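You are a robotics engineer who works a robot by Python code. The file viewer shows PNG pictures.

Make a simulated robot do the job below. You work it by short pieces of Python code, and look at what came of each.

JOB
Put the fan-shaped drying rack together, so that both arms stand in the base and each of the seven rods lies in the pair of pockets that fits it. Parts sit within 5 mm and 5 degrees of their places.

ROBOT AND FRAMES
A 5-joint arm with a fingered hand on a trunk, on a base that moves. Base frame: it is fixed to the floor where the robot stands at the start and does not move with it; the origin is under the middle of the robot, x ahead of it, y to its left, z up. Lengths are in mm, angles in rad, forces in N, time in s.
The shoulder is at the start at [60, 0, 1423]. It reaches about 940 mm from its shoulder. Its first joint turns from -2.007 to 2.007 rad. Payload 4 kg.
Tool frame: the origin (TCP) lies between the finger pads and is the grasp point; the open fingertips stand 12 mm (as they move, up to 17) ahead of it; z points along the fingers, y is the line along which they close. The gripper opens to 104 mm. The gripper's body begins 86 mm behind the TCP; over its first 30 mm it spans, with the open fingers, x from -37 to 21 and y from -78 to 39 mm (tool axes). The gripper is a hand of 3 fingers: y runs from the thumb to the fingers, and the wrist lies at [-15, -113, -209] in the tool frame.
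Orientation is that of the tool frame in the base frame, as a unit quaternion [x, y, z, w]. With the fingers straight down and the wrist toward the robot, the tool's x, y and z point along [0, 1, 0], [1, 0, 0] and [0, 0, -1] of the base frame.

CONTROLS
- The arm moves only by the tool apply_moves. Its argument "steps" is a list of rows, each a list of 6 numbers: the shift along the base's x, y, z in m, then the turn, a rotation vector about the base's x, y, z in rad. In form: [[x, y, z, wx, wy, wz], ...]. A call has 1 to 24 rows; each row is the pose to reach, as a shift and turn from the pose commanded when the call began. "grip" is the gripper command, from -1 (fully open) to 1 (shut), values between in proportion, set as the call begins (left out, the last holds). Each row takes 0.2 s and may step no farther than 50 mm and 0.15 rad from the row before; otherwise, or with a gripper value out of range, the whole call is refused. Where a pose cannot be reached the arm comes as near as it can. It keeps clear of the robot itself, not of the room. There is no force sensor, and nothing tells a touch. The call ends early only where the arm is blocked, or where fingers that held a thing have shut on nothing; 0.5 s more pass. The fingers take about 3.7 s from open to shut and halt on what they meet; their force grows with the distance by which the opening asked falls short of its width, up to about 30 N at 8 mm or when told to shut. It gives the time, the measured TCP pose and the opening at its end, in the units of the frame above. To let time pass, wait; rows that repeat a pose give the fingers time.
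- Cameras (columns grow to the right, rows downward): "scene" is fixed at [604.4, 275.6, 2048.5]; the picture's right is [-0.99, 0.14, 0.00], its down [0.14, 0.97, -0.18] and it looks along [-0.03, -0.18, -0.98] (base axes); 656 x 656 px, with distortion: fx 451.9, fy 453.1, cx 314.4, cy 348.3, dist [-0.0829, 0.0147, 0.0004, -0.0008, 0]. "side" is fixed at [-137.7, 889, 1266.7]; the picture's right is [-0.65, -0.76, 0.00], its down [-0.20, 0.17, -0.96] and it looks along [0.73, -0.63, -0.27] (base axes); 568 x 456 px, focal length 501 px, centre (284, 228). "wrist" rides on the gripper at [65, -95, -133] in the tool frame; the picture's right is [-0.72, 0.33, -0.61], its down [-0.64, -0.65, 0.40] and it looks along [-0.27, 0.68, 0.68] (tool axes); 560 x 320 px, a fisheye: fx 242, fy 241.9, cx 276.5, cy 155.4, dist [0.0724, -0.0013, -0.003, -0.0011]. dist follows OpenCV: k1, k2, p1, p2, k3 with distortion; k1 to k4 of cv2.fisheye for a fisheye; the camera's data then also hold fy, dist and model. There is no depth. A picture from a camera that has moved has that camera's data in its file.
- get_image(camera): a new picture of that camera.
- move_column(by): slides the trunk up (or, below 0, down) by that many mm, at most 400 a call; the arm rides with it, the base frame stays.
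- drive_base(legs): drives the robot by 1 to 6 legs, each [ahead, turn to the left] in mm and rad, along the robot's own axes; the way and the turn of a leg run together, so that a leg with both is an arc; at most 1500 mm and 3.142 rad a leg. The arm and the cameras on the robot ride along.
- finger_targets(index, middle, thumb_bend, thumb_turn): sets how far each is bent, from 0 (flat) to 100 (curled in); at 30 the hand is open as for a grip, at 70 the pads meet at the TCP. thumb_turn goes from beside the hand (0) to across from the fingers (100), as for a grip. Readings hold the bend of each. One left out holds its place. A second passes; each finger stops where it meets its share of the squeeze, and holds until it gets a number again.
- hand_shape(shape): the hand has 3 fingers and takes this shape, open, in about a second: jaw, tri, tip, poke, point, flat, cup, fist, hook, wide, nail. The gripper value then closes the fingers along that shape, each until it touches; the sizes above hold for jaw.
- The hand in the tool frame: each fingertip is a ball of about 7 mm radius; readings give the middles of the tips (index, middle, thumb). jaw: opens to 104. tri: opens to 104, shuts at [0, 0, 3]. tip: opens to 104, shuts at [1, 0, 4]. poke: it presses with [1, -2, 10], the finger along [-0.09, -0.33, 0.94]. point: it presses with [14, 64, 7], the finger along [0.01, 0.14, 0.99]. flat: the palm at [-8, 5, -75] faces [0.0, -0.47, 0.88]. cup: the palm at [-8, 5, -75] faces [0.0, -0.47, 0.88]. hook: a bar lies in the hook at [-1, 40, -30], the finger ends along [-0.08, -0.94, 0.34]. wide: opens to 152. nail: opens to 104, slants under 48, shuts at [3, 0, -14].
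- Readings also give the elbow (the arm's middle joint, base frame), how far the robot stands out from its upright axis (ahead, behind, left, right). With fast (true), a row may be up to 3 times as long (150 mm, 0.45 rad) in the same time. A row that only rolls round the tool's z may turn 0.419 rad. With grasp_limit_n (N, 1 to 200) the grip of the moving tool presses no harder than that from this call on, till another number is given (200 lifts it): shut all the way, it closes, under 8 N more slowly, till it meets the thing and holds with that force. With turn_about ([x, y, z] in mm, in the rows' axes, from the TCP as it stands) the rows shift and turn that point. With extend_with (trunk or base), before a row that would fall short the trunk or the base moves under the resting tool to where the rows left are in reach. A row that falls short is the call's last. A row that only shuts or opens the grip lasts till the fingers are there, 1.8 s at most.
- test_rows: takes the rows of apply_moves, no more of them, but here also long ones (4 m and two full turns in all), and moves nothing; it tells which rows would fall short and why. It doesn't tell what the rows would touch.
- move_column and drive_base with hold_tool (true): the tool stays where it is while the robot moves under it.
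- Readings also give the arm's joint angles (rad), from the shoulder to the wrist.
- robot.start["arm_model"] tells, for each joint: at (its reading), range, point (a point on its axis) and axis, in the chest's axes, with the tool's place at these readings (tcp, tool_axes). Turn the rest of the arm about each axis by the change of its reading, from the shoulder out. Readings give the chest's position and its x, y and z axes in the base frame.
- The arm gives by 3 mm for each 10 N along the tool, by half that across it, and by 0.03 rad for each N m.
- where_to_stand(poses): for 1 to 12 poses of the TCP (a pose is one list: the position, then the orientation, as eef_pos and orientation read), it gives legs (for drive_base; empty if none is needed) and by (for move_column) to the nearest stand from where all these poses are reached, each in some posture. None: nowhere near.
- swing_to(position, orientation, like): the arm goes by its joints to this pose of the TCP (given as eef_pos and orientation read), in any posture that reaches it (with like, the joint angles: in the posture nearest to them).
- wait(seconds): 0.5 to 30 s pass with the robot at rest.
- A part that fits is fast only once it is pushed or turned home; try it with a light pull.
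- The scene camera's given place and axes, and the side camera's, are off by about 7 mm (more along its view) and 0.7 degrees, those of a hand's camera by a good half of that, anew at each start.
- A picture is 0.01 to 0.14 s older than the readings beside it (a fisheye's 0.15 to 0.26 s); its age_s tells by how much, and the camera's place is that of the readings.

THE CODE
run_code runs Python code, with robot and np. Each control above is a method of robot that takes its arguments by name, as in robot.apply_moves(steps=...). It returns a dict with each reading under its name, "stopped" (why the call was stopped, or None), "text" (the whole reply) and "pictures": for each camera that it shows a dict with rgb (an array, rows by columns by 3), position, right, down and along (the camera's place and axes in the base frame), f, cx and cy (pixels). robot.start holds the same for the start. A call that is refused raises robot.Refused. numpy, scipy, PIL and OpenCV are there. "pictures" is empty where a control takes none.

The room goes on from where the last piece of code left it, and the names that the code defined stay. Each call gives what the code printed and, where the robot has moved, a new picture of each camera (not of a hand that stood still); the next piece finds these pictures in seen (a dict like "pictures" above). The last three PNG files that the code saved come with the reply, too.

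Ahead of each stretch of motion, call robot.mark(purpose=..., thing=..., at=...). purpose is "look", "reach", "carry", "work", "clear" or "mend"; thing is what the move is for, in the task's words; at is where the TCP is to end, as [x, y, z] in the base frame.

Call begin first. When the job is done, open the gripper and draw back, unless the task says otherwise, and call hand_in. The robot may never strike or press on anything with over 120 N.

Request:
begin()

```text
The code runs in /workdir/runs/start0.
time: 0.0
eef_pos: [281.2, 189.2, 752.5]
orientation: [0.409, 0.777, 0.446, 0.175]
width: 103.7
shape: jaw
bend: [30.0, 30.0, 30.0, 97.0]
fingertips: [[5.2, 58.2, 3.2], [-11.8, 59.2, 3.3], [0.3, -59.8, 2.0]]
joint angles: [-0.646, 2.59, 0.0, 0.918, 0.0, -2.011, 0.094]
elbow: [178.8, 88.3, 1112.4]
trunk travel left (down, up): [-936.0, 54.0]
robot x, y, heading: [2.8, -2.4, -0.002]
stands out: [330.0, 286.0, 326.0, 326.0]
chest position: [-0.5, -0.2, 1422.8]
chest axes: [[1.0, 0.0, 0.0], [0.0, 1.0, -0.0001], [0.0, 0.0001, 1.0]]
at 0 s; pictures: scene, wrist, side
```

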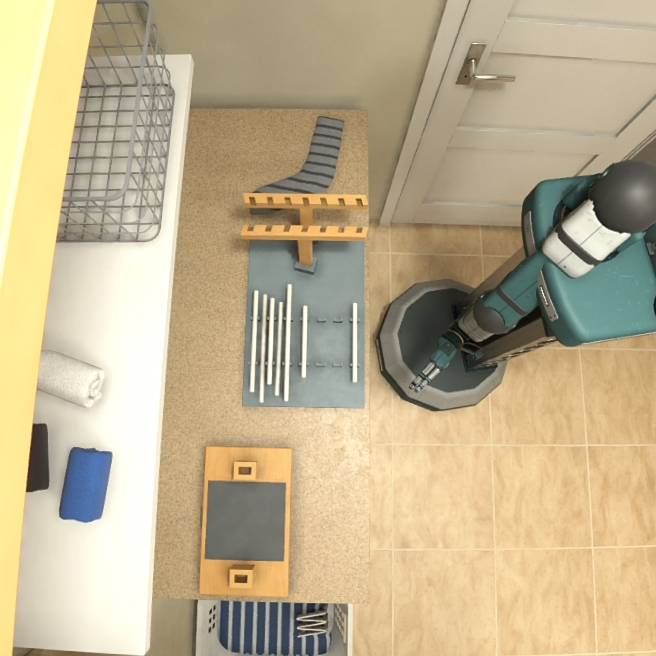

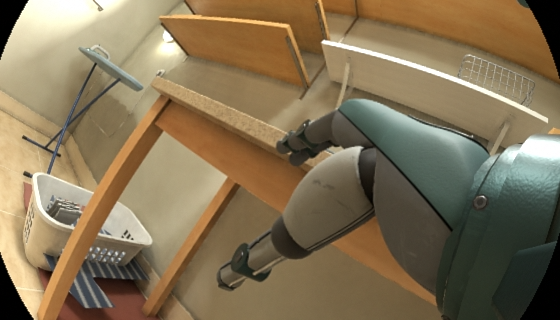

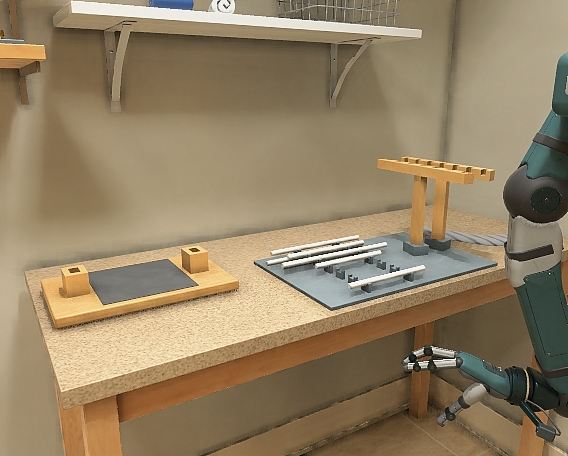

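```python
import cv2, json
from PIL import Image
s=robot.start
for k,v in s.items():
    if k not in('pictures','text'): print(k,v)
for k,p in s['pictures'].items():
    print(k,{a:b for a,b in p.items() if a!='rgb'})
def crop(img,x0,y0,x1,y1,sc,name,interp=cv2.INTER_CUBIC):
    c=cv2.resize(img[y0:y1,x0:x1],None,fx=sc,fy=sc,interpolation=interp)
    Image.fromarray(c).save(name); return c
sc=s['pictures']['scene']['rgb']; sd=s['pictures']['side']['rgb']
crop(sc,225,175,385,420,5,'a.png');crop(sc,185,435,310,610,6,'b.png');crop(sd,240,140,520,320,4,'c.png')
```

```text
stopped None
time 0.0
eef_pos [281.2, 189.2, 752.5]
orientation [0.409, 0.777, 0.446, 0.175]
width 103.7
shape jaw
bend [30.0, 30.0, 30.0, 97.0]
fingertips [[5.2, 58.2, 3.2], [-11.8, 59.2, 3.3], [0.3, -59.8, 2.0]]
joint angles [-0.646, 2.59, 0.0, 0.918, 0.0, -2.011, 0.094]
elbow [178.8, 88.3, 1112.4]
trunk travel left (down, up) [-936.0, 54.0]
robot x, y, heading [2.8, -2.4, -0.002]
stands out [330.0, 286.0, 326.0, 326.0]
chest position [-0.5, -0.2, 1422.8]
chest axes [[1.0, 0.0, 0.0], [0.0, 1.0, -0.0001], [0.0, 0.0001, 1.0]]
arm_model {'at': [-0.6463, 2.59077, 0.0, 0.91822, 0.0, -2.0101, 0.09407], 'range': [[-1.95477, 1.95477], [-0.31416, 2.70526], [0.0, 0.0], [0.03491, 2.56563], [0.0, 0.0], [-2.00713, 2.00713], [-3.00197, 3.00197]], 'point': [[60.0, -0.2, -99.9], [60.0, -0.2, 0.1], [102.5, 31.9, -86.7], [176.4, 87.7, -308.7], [171.7, 84.1, -428.0], [102.5, 32.0, -653.1], [158.3, 74.1, -648.0]], 'axis': [[0.0, 0.0001, -1.0], [-0.6022, 0.7983, 0.0001], [0.0, 0.0, 0.0], [-0.6022, 0.7983, 0.0001], [0.0, 0.0, 0.0], [-0.6022, 0.7983, 0.0001], [0.7963, 0.6007, 0.0719]], 'slides': [False, False, False, False, False, False, False], 'tcp': [280.9, 189.5, -669.8], 'tool_axes': [[-0.605, 0.7907, 0.0937], [0.4788, 0.2672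, 0.8363], [0.6363, 0.5508, -0.5402]]}
scene {'position': array([ 604.4,  275.6, 2048.5]), 'right': array([-0.9899,  0.1419,  0.    ]), 'down': array([ 0.1395,  0.9731, -0.1832]), 'along': array([-0.026 , -0.1813, -0.9831]), 'f': 451.9, 'cx': 314.4, 'cy': 348.3, 'fy': 453.1, 'dist': array([-0.0829,  0.0147,  0.0004, -0.0008,  0.    ]), 'model': 'radial', 'age_s': 0.095}
wrist {'position': array([110.9, 143.1, 749.8]), 'right': array([ 0.201 , -0.8193,  0.5369]), 'down': array([ 0.3319, -0.4587, -0.8243]), 'along': array([0.9216, 0.3439, 0.1798]), 'f': 242.0, 'cx': 276.5, 'cy': 155.4, 'fy': 241.9, 'dist': array([ 0.0724, -0.0013, -0.003 , -0.0011]), 'model': 'fisheye', 'age_s': 0.213}
side {'position': array([-137.7,  889. , 1266.7]), 'right': array([-0.6507, -0.7594,  0.    ]), 'down': array([-0.2019,  0.173 , -0.964 ]), 'along': array([ 0.732 , -0.6272, -0.2659]), 'f': 500.6, 'cx': 284.0, 'cy': 228.0, 'age_s': 0.11}
at 0 s; pictures: a.png, b.png, c.png
```

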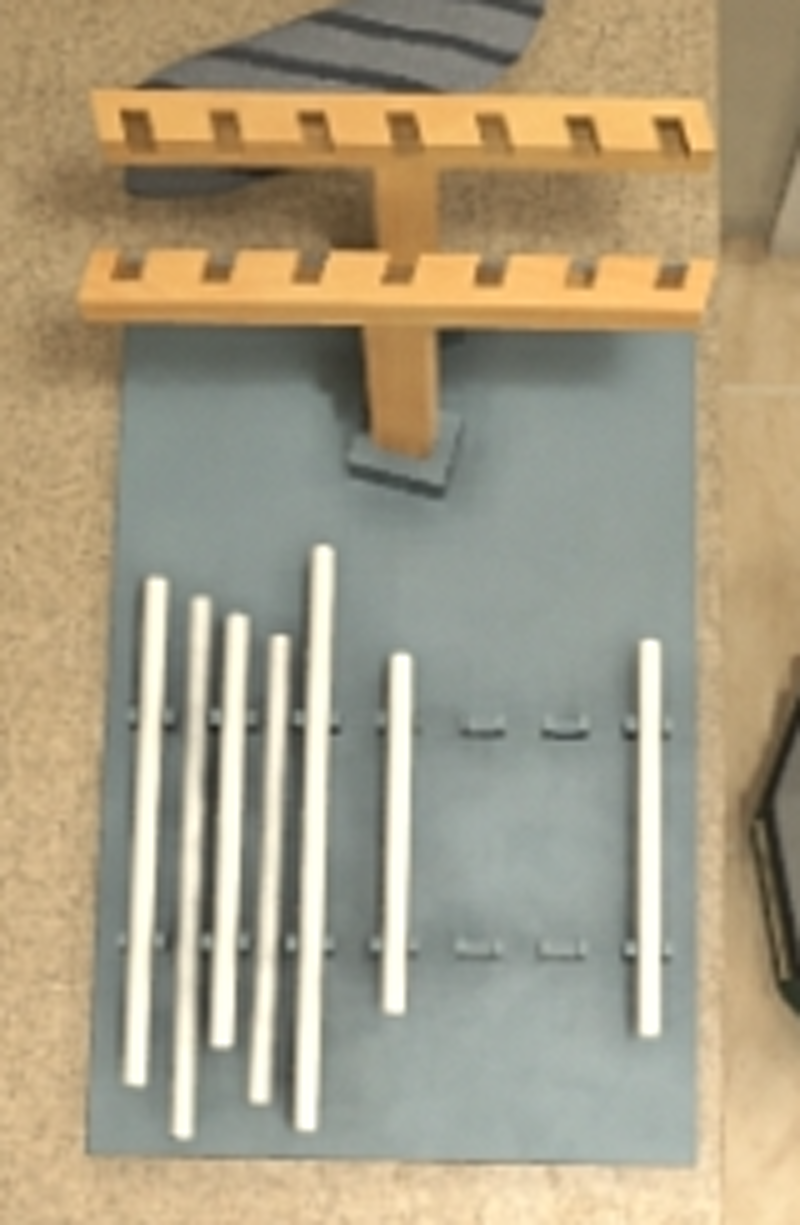

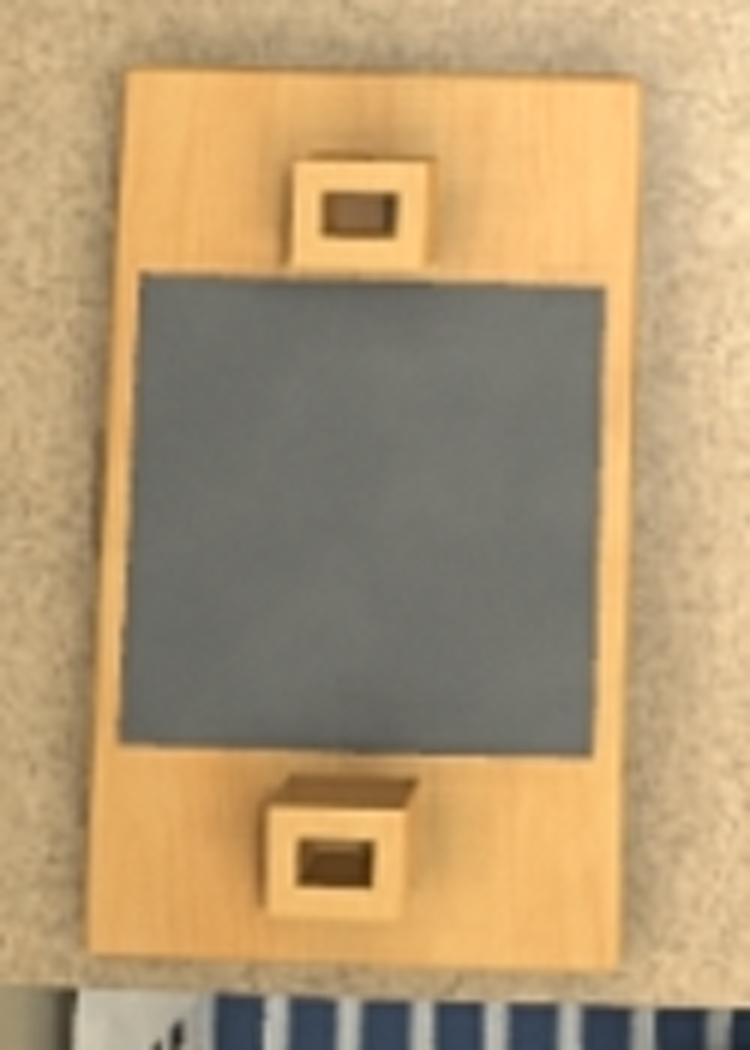

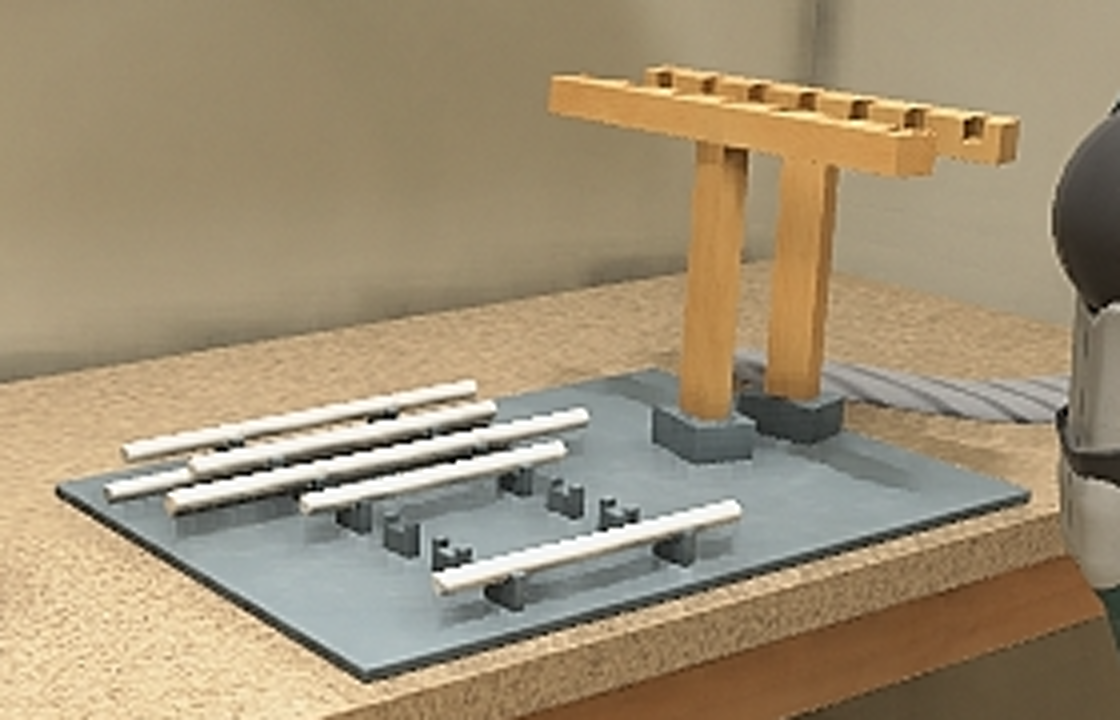

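```python
def avg(cam,n=8):
    ims=[]
    for i in range(n):
        r=robot.get_image(camera=cam); p=r['pictures'][cam]; ims.append(p['rgb'].astype(float))
    p=dict(p); p['rgb']=np.clip(np.mean(ims,0)+.5,0,255).astype(np.uint8); p['std']=np.std(ims,0).mean(); p['time']=r.get('time')
    return p
S0=avg('scene',4);D0=avg('side',4); print(S0['std'],D0['std'],S0['time'],D0['time'])
def Rcam(p): return np.array([p['right'],p['down'],p['along']],float).T
def Kcam(p): return np.array([[p['f'],0,p['cx']],[0,p.get('fy',p['f']),p['cy']],[0,0,1.]])
def ray(p,uv):
    uv=np.array(uv,float).reshape(-1,1,2)
    m=p.get('model')
    if m=='fisheye': n=cv2.fisheye.undistortPoints(uv,Kcam(p),np.array(p['dist'],float))
    else: n=cv2.undistortPointsIter(uv,Kcam(p),np.array(p.get('dist',np.zeros(5)),float),None,None,(3,50,1e-9))
    n=n.reshape(-1,2); d=np.c_[n,np.ones(len(n))]@Rcam(p).T
    return d/np.linalg.norm(d,axis=1)[:,None]
def proj(p,X):
    X=np.array(X,float).reshape(-1,3); c=(X-p['position'])@np.linalg.inv(Rcam(p)).T
    m=p.get('model');K=Kcam(p)
    if m=='fisheye':
        r=np.hypot(c[:,0],c[:,1]); th=np.arctan2(r,c[:,2]); k=p['dist']
        td=th*(1+k[0]*th**2+k[1]*th**4+k[2]*th**6+k[3]*th**8)
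        n=c[:,:2]*(td/np.maximum(r,1e-9))[:,None]
        return n*[K[0,0],K[1,1]]+[K[0,2],K[1,2]]
    return cv2.projectPoints(c,np.zeros(3),np.zeros(3),K,np.array(p.get('dist',np.zeros(5)),float))[0].reshape(-1,2)
def onz(p,uv,z):
    d=ray(p,uv); o=np.array(p['position'],float); return o+d*((z-o[2])/d[:,2])[:,None]
def tri(*pairs):
    A=np.zeros((3,3));b=np.zeros(3);L=[]
    for p,uv in pairs:
        d=ray(p,uv)[0];M=np.eye(3)-np.outer(d,d);A+=M;b+=M@p['position'];L.append((M,p['position']))
    X=np.linalg.solve(A,b); return X,[np.linalg.norm(M@(X-o)) for M,o in L]
def gcrop(img,x0,y0,x1,y1,sc,name,step=10,pts=None,lines=None,interp=cv2.INTER_CUBIC):
    c=cv2.resize(np.ascontiguousarray(img[y0:y1,x0:x1]),None,fx=sc,fy=sc,interpolation=interp)
    f=lambda u,v:(int(round((u-x0+.5)*sc-.5)),int(round((v-y0+.5)*sc-.5)))
    if step:
        for u in range(-(-x0//step)*step,x1,step):
            a=f(u,y0)[0]; cv2.line(c,(a,0),(a,8),(255,0,0),1); cv2.putText(c,str(u),(a-12,20),0,0.38,(255,0,0),1)
            for v in range(-(-y0//step)*step,y1,step): cv2.circle(c,f(u,v),1,(255,0,0),-1)
        for v in range(-(-y0//step)*step,y1,step):
            a=f(x0,v)[1]; cv2.line(c,(0,a),(8,a),(255,0,0),1); cv2.putText(c,str(v),(10,a+4),0,0.38,(255,0,0),1)
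    if pts is not None:
        for u,v in pts: cv2.drawMarker(c,f(u,v),(0,0,255),cv2.MARKER_CROSS,9,1)
    if lines is not None:
        for L in lines:
            for a,b in zip(L[:-1],L[1:]): cv2.line(c,f(*a),f(*b),(0,0,255),1,cv2.LINE_AA)
    Image.fromarray(c).save(name)
np.set_printoptions(precision=2,suppress=True,linewidth=150)
gcrop(S0['rgb'],235,185,375,285,9,'a.png');gcrop(D0['rgb'],368,145,508,265,9,'b.png');gcrop(D0['rgb'],30,235,250,340,6,'c.png')
```

```text
0.618418380993849 0.6020868322885511 None None
at 0 s; pictures: a.png, b.png, c.png
```

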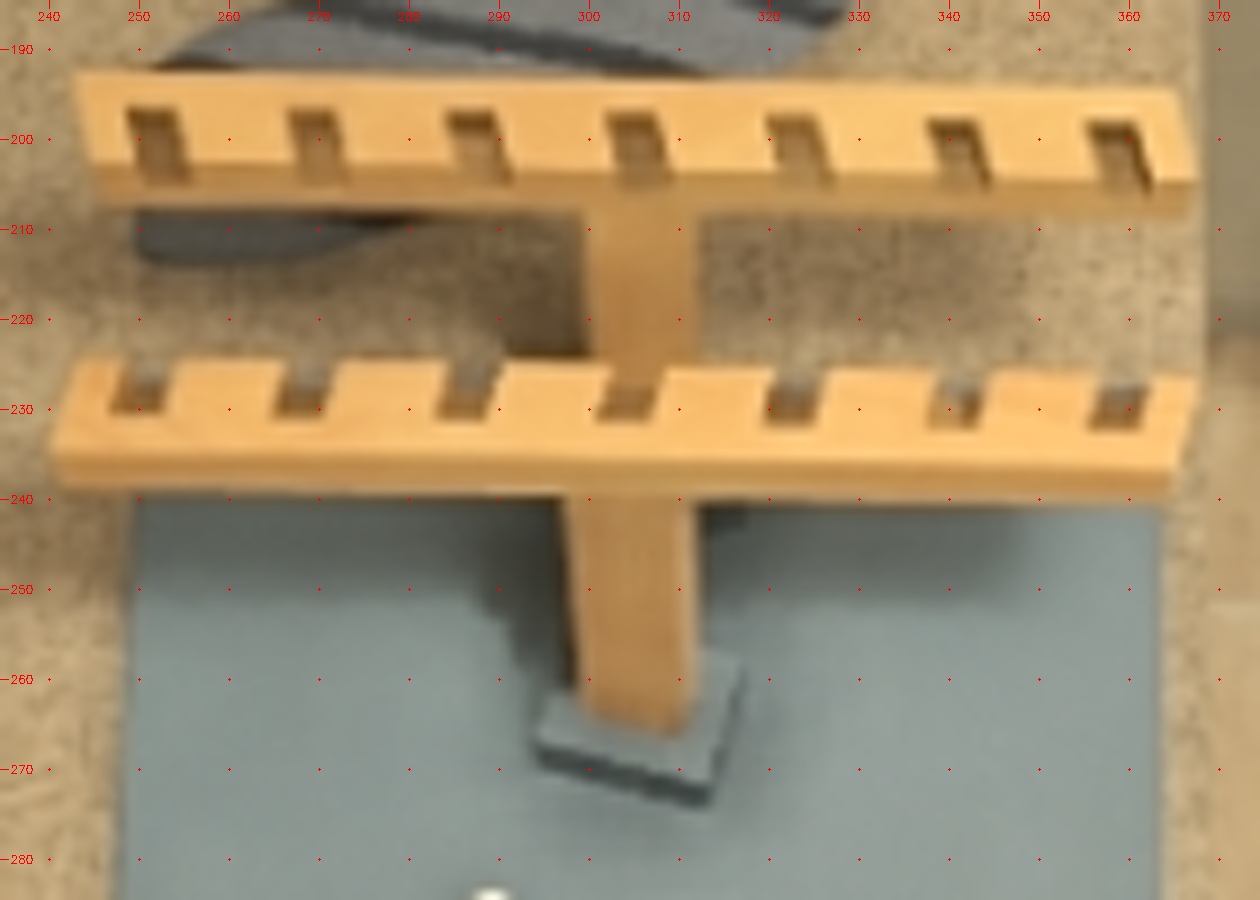

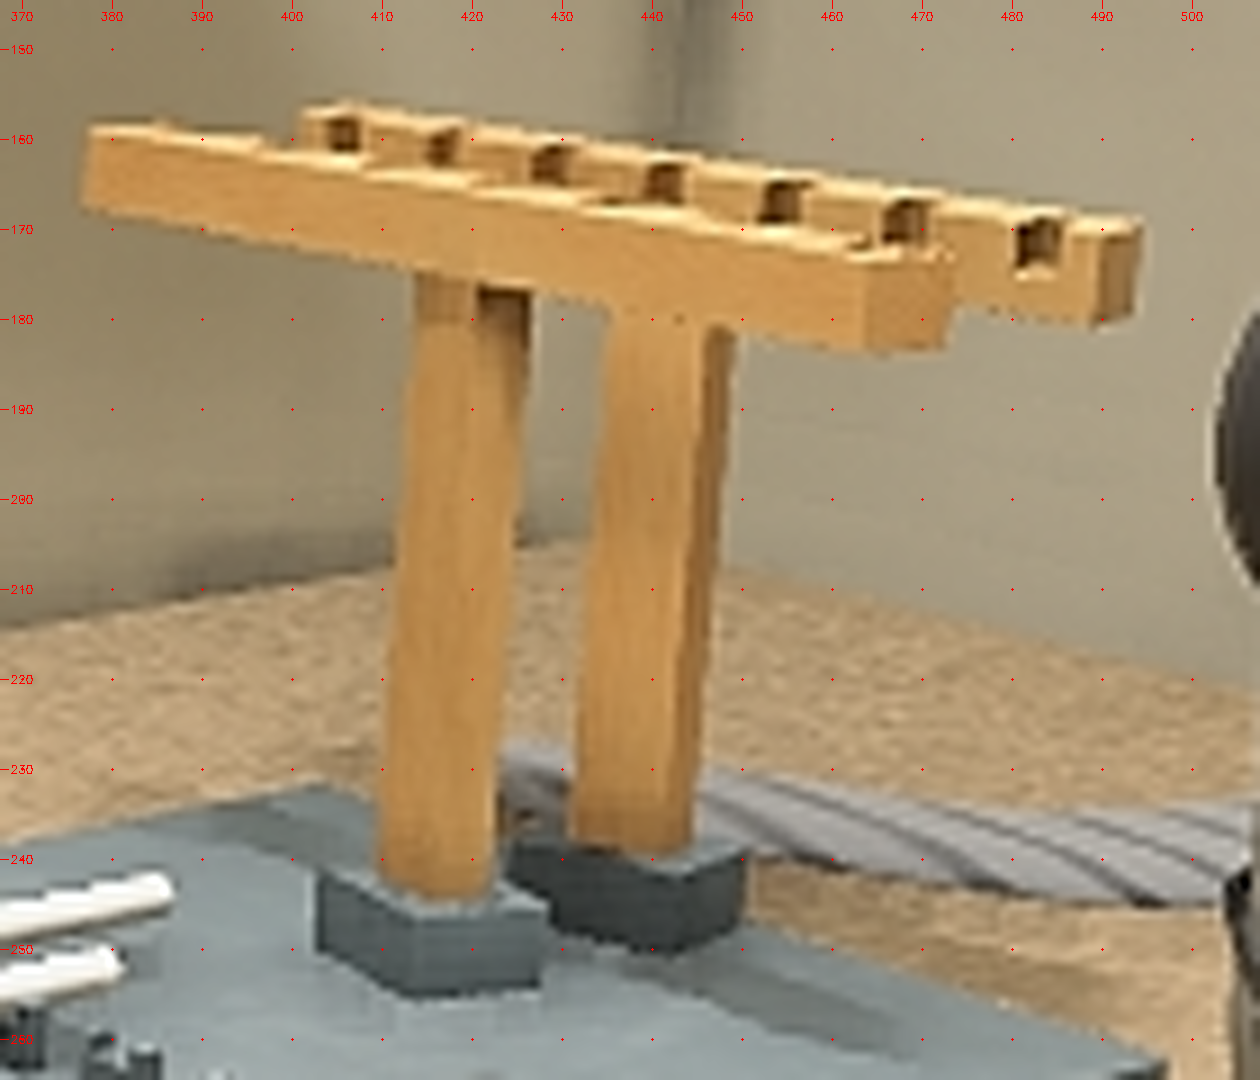

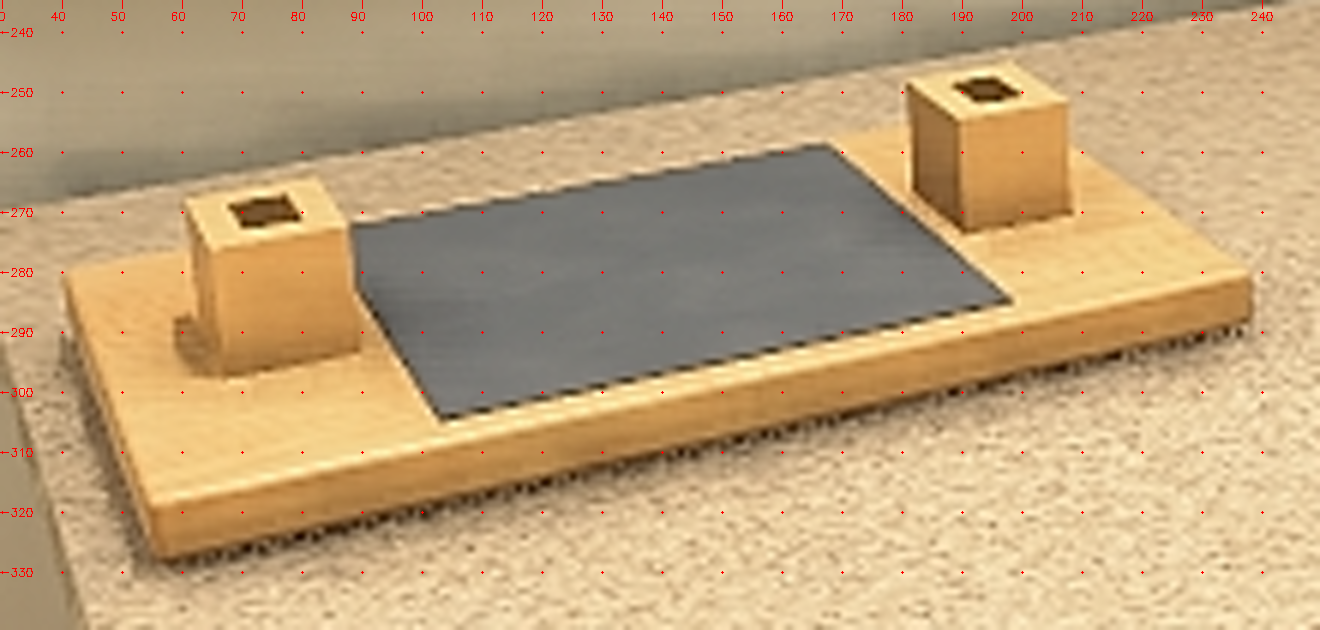

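```python
gcrop(S0['rgb'],190,438,300,608,7,'a.png');gcrop(S0['rgb'],235,275,375,415,8,'b.png');gcrop(D0['rgb'],245,222,505,318,6,'c.png')
```

```text
at 0 s; pictures: a.png, b.png, c.png
```

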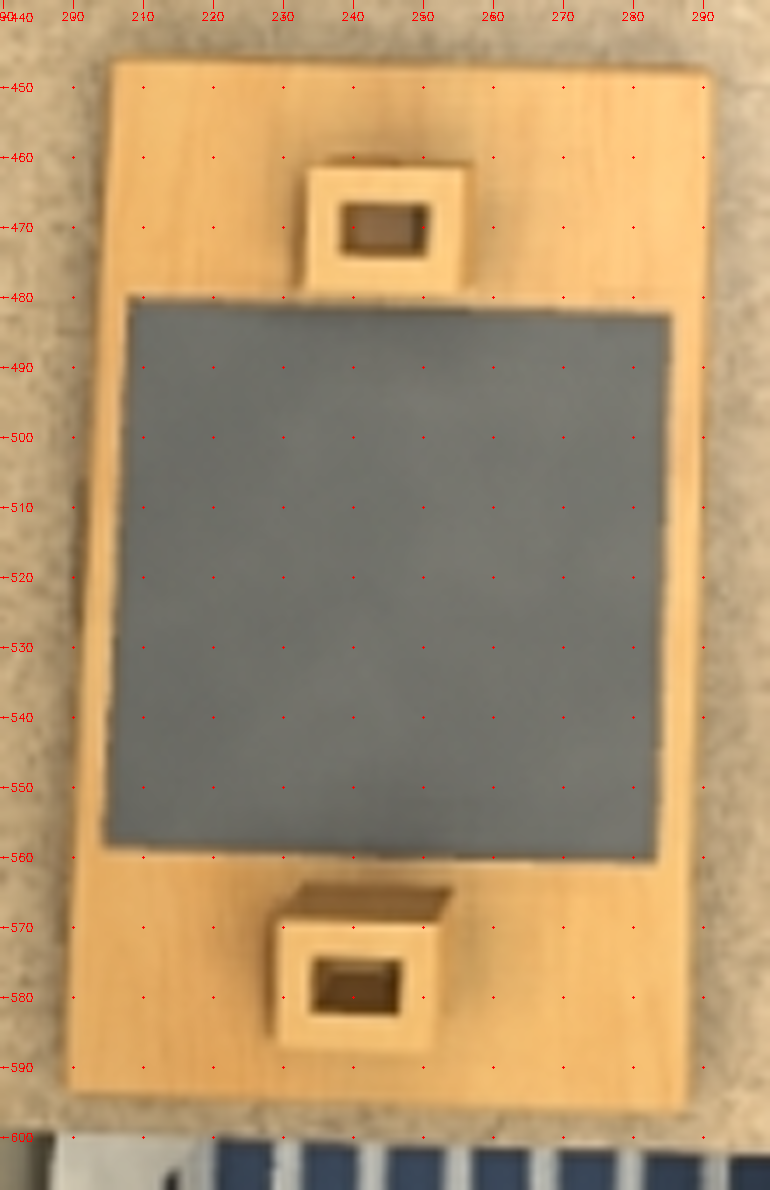

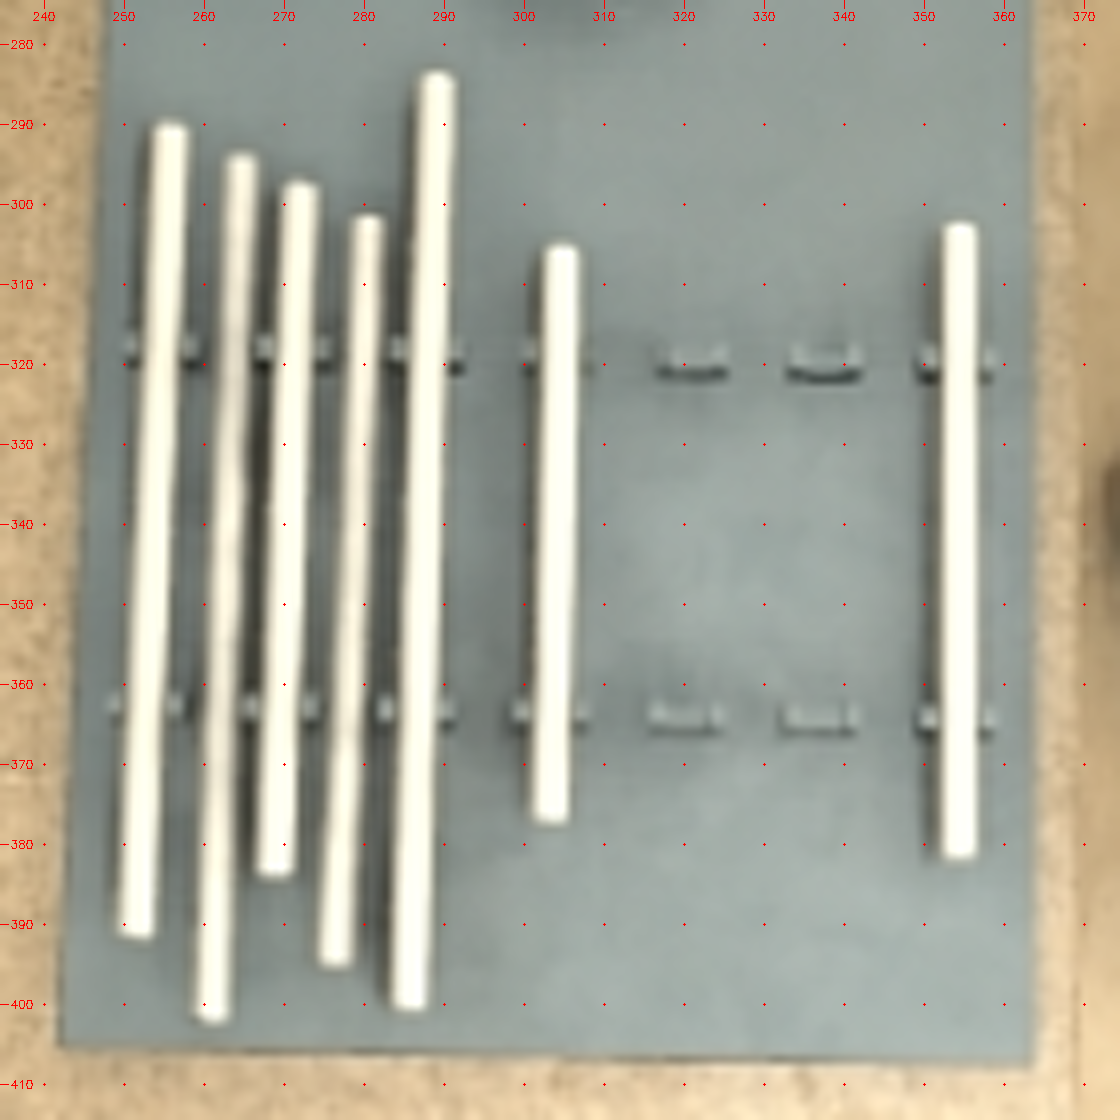

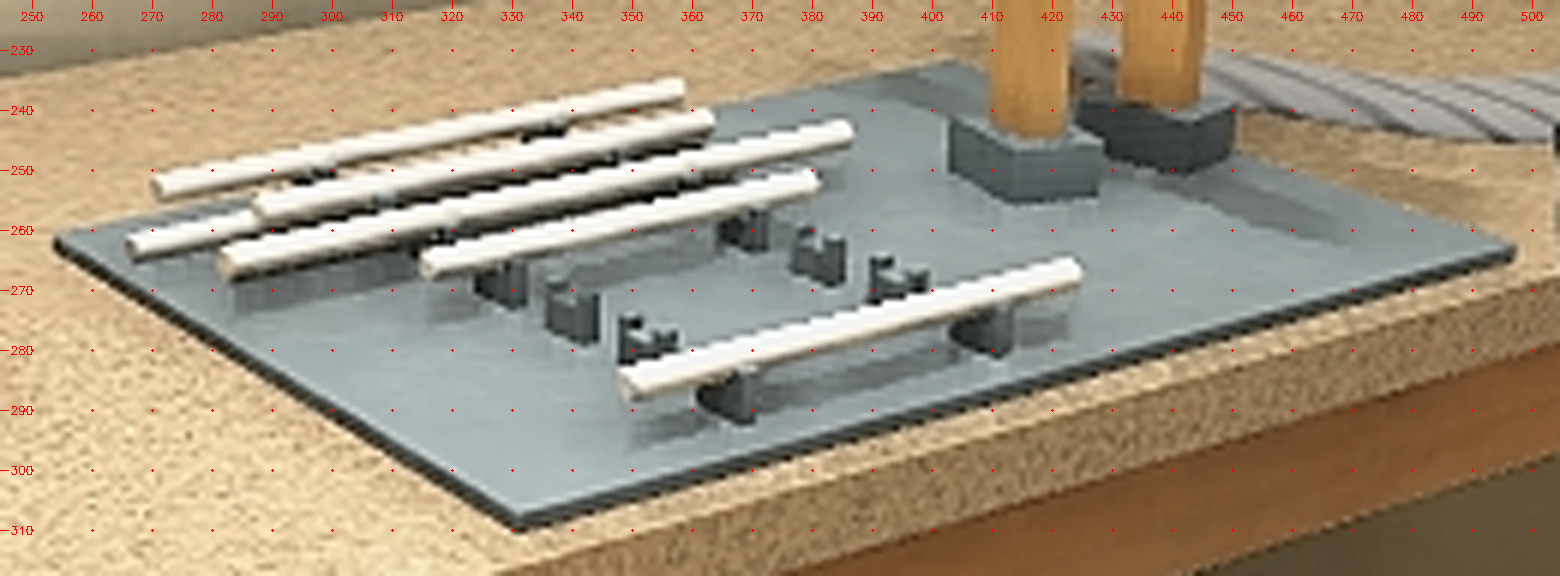

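```python
from scipy.spatial.transform import Rotation as Rot
from scipy.optimize import least_squares
C={ # name: (scene uv, side uv)
'pad_fr':((207.8,479.9),(167.8,258.3)),'pad_nr':((285.6,482.4),(198.7,285.0)),'pad_nl':((283.3,560.9),(103.0,305.0)),
'b_nr':((291.4,447.7),(238.3,280.3)),'b_nl':((287.8,596.3),(55.0,318.8)),'b_fl':((199.0,593.4),(40.2,279.6)),
'sR':((244.5,470.3),(194.0,249.6)),'sL':((240.4,578.5),(74.3,269.9)),
'mat_nl':((363.6,407.3),(331.3,307.5)),'mat_fl':((241.8,405.2),(253.3,261.3)),
'r0_l':((354.4,381.8),(349.3,286.0)),'r0_r':((354.4,302.4),(424.0,266.8)),
'r3_l':((303.3,377.4),(315.8,265.7)),'r3_r':((304.7,305.1),(380.5,251.6)),
'r4_l':((285.7,400.7),(282.3,266.0)),'r4_r':((289.2,283.6),(385.8,243.4)),
'r5_l':((268.9,384.1),(287.7,256.3)),'r5_r':((272.2,297.2),(362.8,241.3)),
'r6_l':((251.6,391.7),(271.0,252.5)),'r6_r':((255.8,289.9),(358.0,236.3)),
'A_nl':((364.9,236.7),(463.5,173.6)),'A_fl':((240.0,234.4),(377.5,159.0)),'A_nr':((367.9,226.1),(473.6,172.4)),
'B_nl':((367.6,204.9),(489.8,170.2)),'B_nr':((365.0,194.7),(494.6,168.6)),'B_fl':((245.0,202.4),(401.0,156.8)),
}
for k,(a,b) in C.items():
    X,e=tri((S0,a),(D0,b)); print(k,X,np.round(e,1))
def adj(p,x):
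    q=dict(p); R=Rot.from_rotvec(x[3:6]).as_matrix()
    q['position']=np.array(p['position'])+x[:3]
    for k in('right','down','along'): q[k]=R@np.array(p[k])
    return q
names=list(C)
groups=[['pad_fr','pad_nr','pad_nl','b_nr','b_nl','b_fl'],['sR','sL'],['mat_nl','mat_fl'],[n for n in names if n[0]=='r'],[n for n in names if n[0] in 'AB']]
def res(x):
    s=adj(S0,x[:6]);d=adj(D0,x[6:12]);P=x[12:].reshape(-1,3)
    r=[(proj(s,P)-np.array([C[n][0] for n in names])).ravel()/.4,(proj(d,P)-np.array([C[n][1] for n in names])).ravel()/.4,x[:3]/5,x[3:6]/.008,x[6:9]/5,x[9:12]/.008]
    for g in groups:
        z=P[[names.index(n) for n in g],2]; r.append((z-z.mean())/.4)
    return np.concatenate(r)
x0=np.r_[np.zeros(12),np.concatenate([tri((S0,C[n][0]),(D0,C[n][1]))[0] for n in names])]
o=least_squares(res,x0,x_scale='jac');print(o.cost,o.x[:3],np.degrees(o.x[3:6]),o.x[6:9],np.degrees(o.x[9:12]))
xs=o.x[:6];xd=o.x[6:12]
P=dict(zip(names,o.x[12:].reshape(-1,3)))
for n in names: print(n,P[n])
```

```text
pad_fr [890.68 361.11 881.23] [7. 7.]
pad_nr [697.29 393.79 881.45] [7.2 7.2]
pad_nl [727.33 580.64 880.85] [7. 7.]
b_nr [672.34 311.54 878.5 ] [8. 8.]
b_nl [727.46 665.77 879.3 ] [7. 7.]
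b_fl [943.06 630.55 879.42] [7. 7.]
sR [789.05 347.67 925.14] [7.3 7.3]
sL [828.09 594.85 925.04] [6.2 6.2]
mat_nl [473.33 235.42 863.1 ] [7.6 7.6]
mat_fl [787.21 185.44 862.03] [7.7 7.7]
r0_l [489.1  168.07 885.11] [7.5 7.5]
r0_r [456.01 -41.71 886.7 ] [7.2 7.2]
r3_l [617.76 138.1  886.29] [7.2 7.2]
r3_r [587.96 -52.74 886.99] [7.2 7.2]
r4_l [670.83 191.33 883.25] [7.6 7.6]
r4_r [ 621.63 -117.21  887.31] [8.1 8.1]
r5_l [707.98 143.07 886.27] [7.4 7.4]
r5_r [671.56 -85.76 887.44] [8.2 8.2]
r6_l [754.4  156.37 886.83] [7.4 7.4]
r6_r [ 712.39 -112.86  886.64] [7.8 7.8]
A_nl [ 434.93 -134.96 1090.36] [7.4 7.4]
A_fl [ 714.77 -181.1  1089.54] [7.2 7.2]
A_nr [ 424.27 -158.9  1091.99] [7.5 7.5]
B_nl [ 415.28 -211.74 1092.43] [6.5 6.5]
B_nr [ 417.18 -237.56 1093.42] [6.7 6.7]
B_fl [ 695.02 -257.82 1091.31] [7.5 7.5]
14.175800125374684 [ 2.34  1.38 -1.25] [ 0.32 -0.15 -0.15] [-2.34 -1.38  1.25] [ 0.12  0.   -0.21]
pad_fr [892.65 361.72 880.94]
pad_nr [699.24 395.01 880.95]
pad_nl [730.81 581.6  880.96]
b_nr [672.71 313.77 880.48]
b_nl [731.06 666.88 880.71]
b_fl [946.57 630.92 880.83]
sR [790.26 348.69 925.98]
sL [831.35 595.21 926.1 ]
mat_nl [473.62 238.25 862.15]
mat_fl [787.51 187.09 862.07]
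r0_l [488.74 171.26 884.83]
r0_r [454.74 -38.1  884.94]
r3_l [617.76 140.24 885.02]
r3_r [586.93 -50.03 884.99]
r4_l [670.49 193.85 884.68]
r4_r [ 620.45 -114.58  884.99]
r5_l [708.24 144.77 885.03]
r5_r [670.68 -83.57 885.03]
r6_l [755.04 157.67 885.11]
r6_r [ 711.21 -110.47  884.95]
A_nl [ 432.92 -131.55 1088.36]
A_fl [ 712.81 -178.9  1088.39]
A_nr [ 422.23 -156.01 1088.6 ]
B_nl [ 412.98 -208.89 1088.64]
B_nr [ 414.83 -235.15 1088.77]
B_fl [ 692.99 -256.14 1088.54]
at 0 s; pictures: none, as the robot has not moved
```

```python
Sa=adj(S0,xs);Da=adj(D0,xd)
TH=np.radians(-9.35)
U=np.array([np.cos(TH),np.sin(TH),0]);V=np.array([-np.sin(TH),np.cos(TH),0]);Z=np.array([0,0,1.])
RT=np.array([U,V,Z]).T
T=lambda X:np.array(X,float)@RT      # base->table
B=lambda X:np.array(X,float)@RT.T    # table->base
for n in names: print(n,T(P[n]))
print('shelf corner',T(tri((Sa,(193,55)),(Da,(422,30)))[0]),tri((Sa,(193,55)),(Da,(422,30)))[1])
print('table',T(onz(Sa,[(368,110),(369,602),(193,108)],858)))
print('floor',T(onz(Sa,[(390,223),(520,226),(370,655),(655,655),(655,350)],0)))
W0=avg('wrist',3)
gcrop(W0['rgb'],0,0,280,320,4,'a.png',step=20)
print('wrist floor',T(onz(W0,[(22,137),(58,160),(25,175),(0,88),(70,125),(5,200),(20,270),(160,305)],0)))
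gcrop(S0['rgb'],360,140,656,440,4,'b.png',step=20)
```

```text
pad_fr [822.02 501.94 880.94]
pad_nr [625.78 503.36 880.95]
pad_nl [626.61 692.6  880.96]
b_nr [612.8  418.89 880.48]
b_nl [613.   776.8  880.71]
b_fl [831.49 776.32 880.83]
sR [723.11 472.45 925.98]
sL [723.61 722.37 926.1 ]
mat_nl [428.62 312.03 862.15]
mat_fl [746.65 312.55 862.07]
r0_l [454.42 248.39 884.83]
r0_r [454.88  36.28 884.94]
r3_l [586.77 238.75 885.02]
r3_r [587.26  45.99 884.99]
r4_l [630.09 300.21 884.68]
r4_r [630.83 -12.26 884.99]
r5_l [675.31 257.91 885.03]
r5_r [675.35  26.5  885.03]
r6_l [719.39 278.24 885.11]
r6_r [719.7    6.54 884.95]
A_nl [ 448.54  -59.47 1088.36]
A_fl [ 732.4   -60.72 1088.39]
A_nr [ 441.96  -85.34 1088.6 ]
B_nl [ 441.43 -139.02 1088.64]
B_nr [ 447.52 -164.63 1088.77]
B_fl [ 725.4  -140.15 1088.54]
shelf corner [ 767.78 -231.62 1423.27] [np.float64(0.29077930849379985), np.float64(0.29077930849371436)]
table [[ 409.99 -578.5   858.  ]
 [ 411.94  794.77  858.  ]
 [ 943.83 -580.18  858.  ]]
floor [[  205.51  -624.52     0.  ]
 [ -444.91  -630.05     0.  ]
 [  303.28  1318.03     0.  ]
 [ -964.71  1345.82     0.  ]
 [-1079.41   -18.52     0.  ]]
wrist floor [[ 508.2  2514.2     0.  ]
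 [ 862.54 2393.19    0.  ]
 [ 516.05 1837.47    0.  ]
 [ 169.84 3706.65    0.  ]
 [1326.08 4080.84    0.  ]
 [ 376.17 1459.65    0.  ]
 [ 413.17  988.25    0.  ]
 [1059.09  808.74    0.  ]]
at 0 s; pictures: a.png, b.png
```

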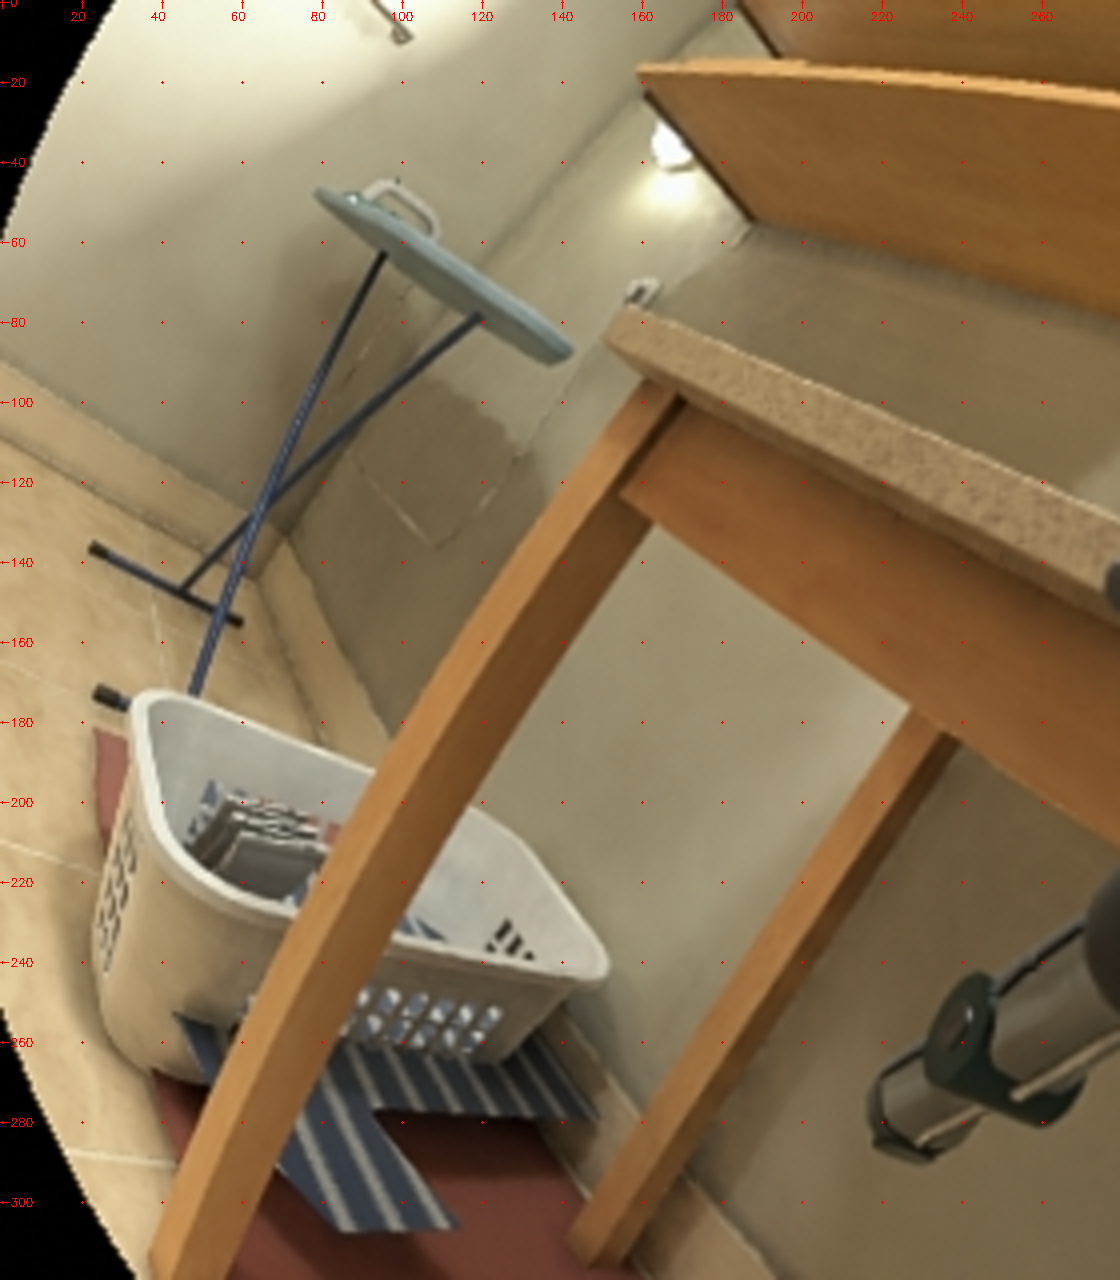

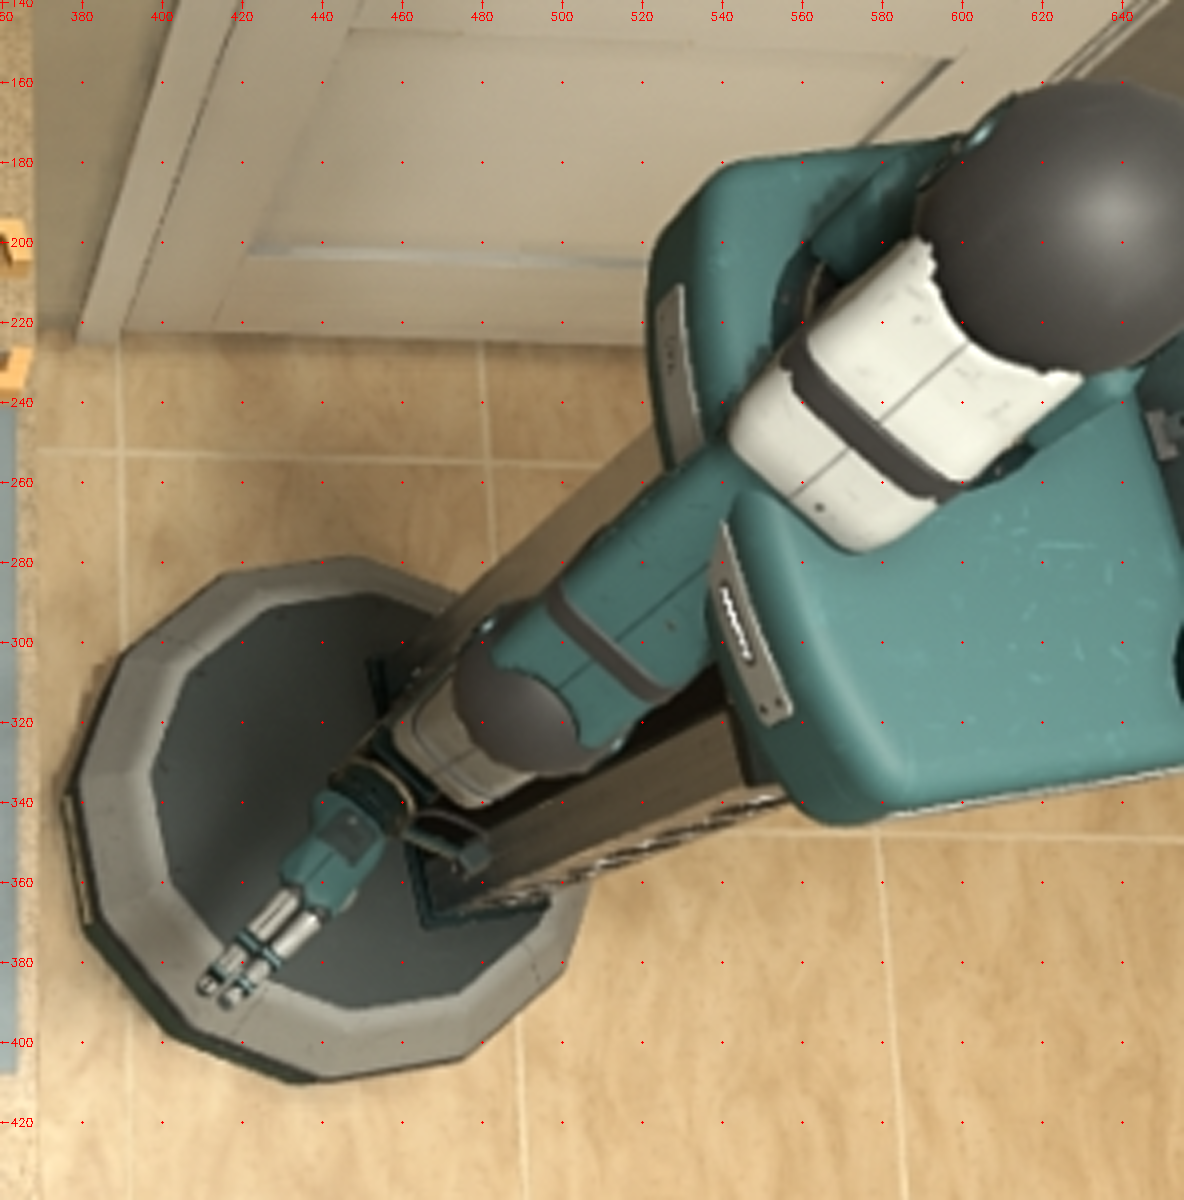

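```python
AM=s['arm_model'];JI=[0,1,3,5,6]
q0=np.array(AM['at'])[JI];JP=np.array(AM['point'])[JI];JA=np.array(AM['axis'])[JI];JA/=np.linalg.norm(JA,axis=1)[:,None];JR=np.array(AM['range'])[JI]
def orth(R): u,_,v=np.linalg.svd(R); return u@v
R0=orth(np.array(AM['tool_axes']).T);p0=np.array(AM['tcp'])
def fkc(q,full=False):
    R=np.eye(3);t=np.zeros(3);pts=[]
    for i in range(5):
        pts.append(R@JP[i]+t)
        Ri=Rot.from_rotvec(JA[i]*(q[i]-q0[i])).as_matrix(); t=t+R@(JP[i]-Ri@JP[i]); R=R@Ri
    return (R@p0+t,R@R0,np.array(pts)) if full else (R@p0+t,R@R0)
def chest(r): return np.array(r['chest position']),orth(np.array(r['chest axes']).T)
def fk(q,ch): p,R=fkc(q); return ch[0]+ch[1]@p,ch[1]@R
def qof(r): return np.array(r['joint angles'])[JI]
def pose(r): return np.array(r['eef_pos'],float),Rot.from_quat(r['orientation']).as_matrix()
def rv(R): return Rot.from_matrix(R).as_rotvec()
def Rv(v): return Rot.from_rotvec(v).as_matrix()
def ik(p,R,ch,qi,w=(300,300,3)):
    def f(q):
        a,b=fk(q,ch); return np.r_[a-p,(RT.T@rv(b@R.T))*np.array(w)]
    o=least_squares(f,np.clip(qi,JR[:,0]+1e-6,JR[:,1]-1e-6),bounds=(JR[:,0],JR[:,1]),xtol=1e-12,ftol=1e-12)
    a,b=fk(o.x,ch); return o.x,np.linalg.norm(a-p),np.degrees(RT.T@rv(b@R.T))
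def tips(r): p,R=pose(r); return p+np.array(r['fingertips'])@R.T
print(fk(qof(s),chest(s)),pose(s))
print('roll axis in tool',R0.T@JA[4],'wrist',R0.T@(JP[3]-p0),R0.T@(JP[4]-p0))
gcrop(S0['rgb'],395,340,465,410,10,'a.png',pts=proj(Sa,tips(s)))
gcrop(D0['rgb'],390,330,490,440,8,'b.png',pts=proj(Da,tips(s)))
gcrop(W0['rgb'],200,100,400,300,5,'c.png',pts=proj(W0,tips(s)),step=20)
p,R=pose(s);print(R.T@(W0['position']-p),(R.T@Rcam(W0)).T.round(4).tolist())
```

```text
(array([280.95, 189.53, 753.45]), array([[-0.6 ,  0.48,  0.64],
       [ 0.79,  0.27,  0.55],
       [ 0.09,  0.84, -0.54]])) (array([281.2, 189.2, 752.5]), array([[-0.6 ,  0.48,  0.64],
       [ 0.79,  0.27,  0.55],
       [ 0.09,  0.84, -0.54]]))
roll axis in tool [-0.   0.6  0.8] wrist [ -15.05 -113.53 -209.28] [ -15.04  -71.3  -153.34]
[  66.2   -96.22 -132.26] [[-0.7199, 0.3255, -0.6129], [-0.6401, -0.6528, 0.4052], [-0.2682, 0.6841, 0.6782]]
at 0 s; pictures: a.png, b.png, c.png
```

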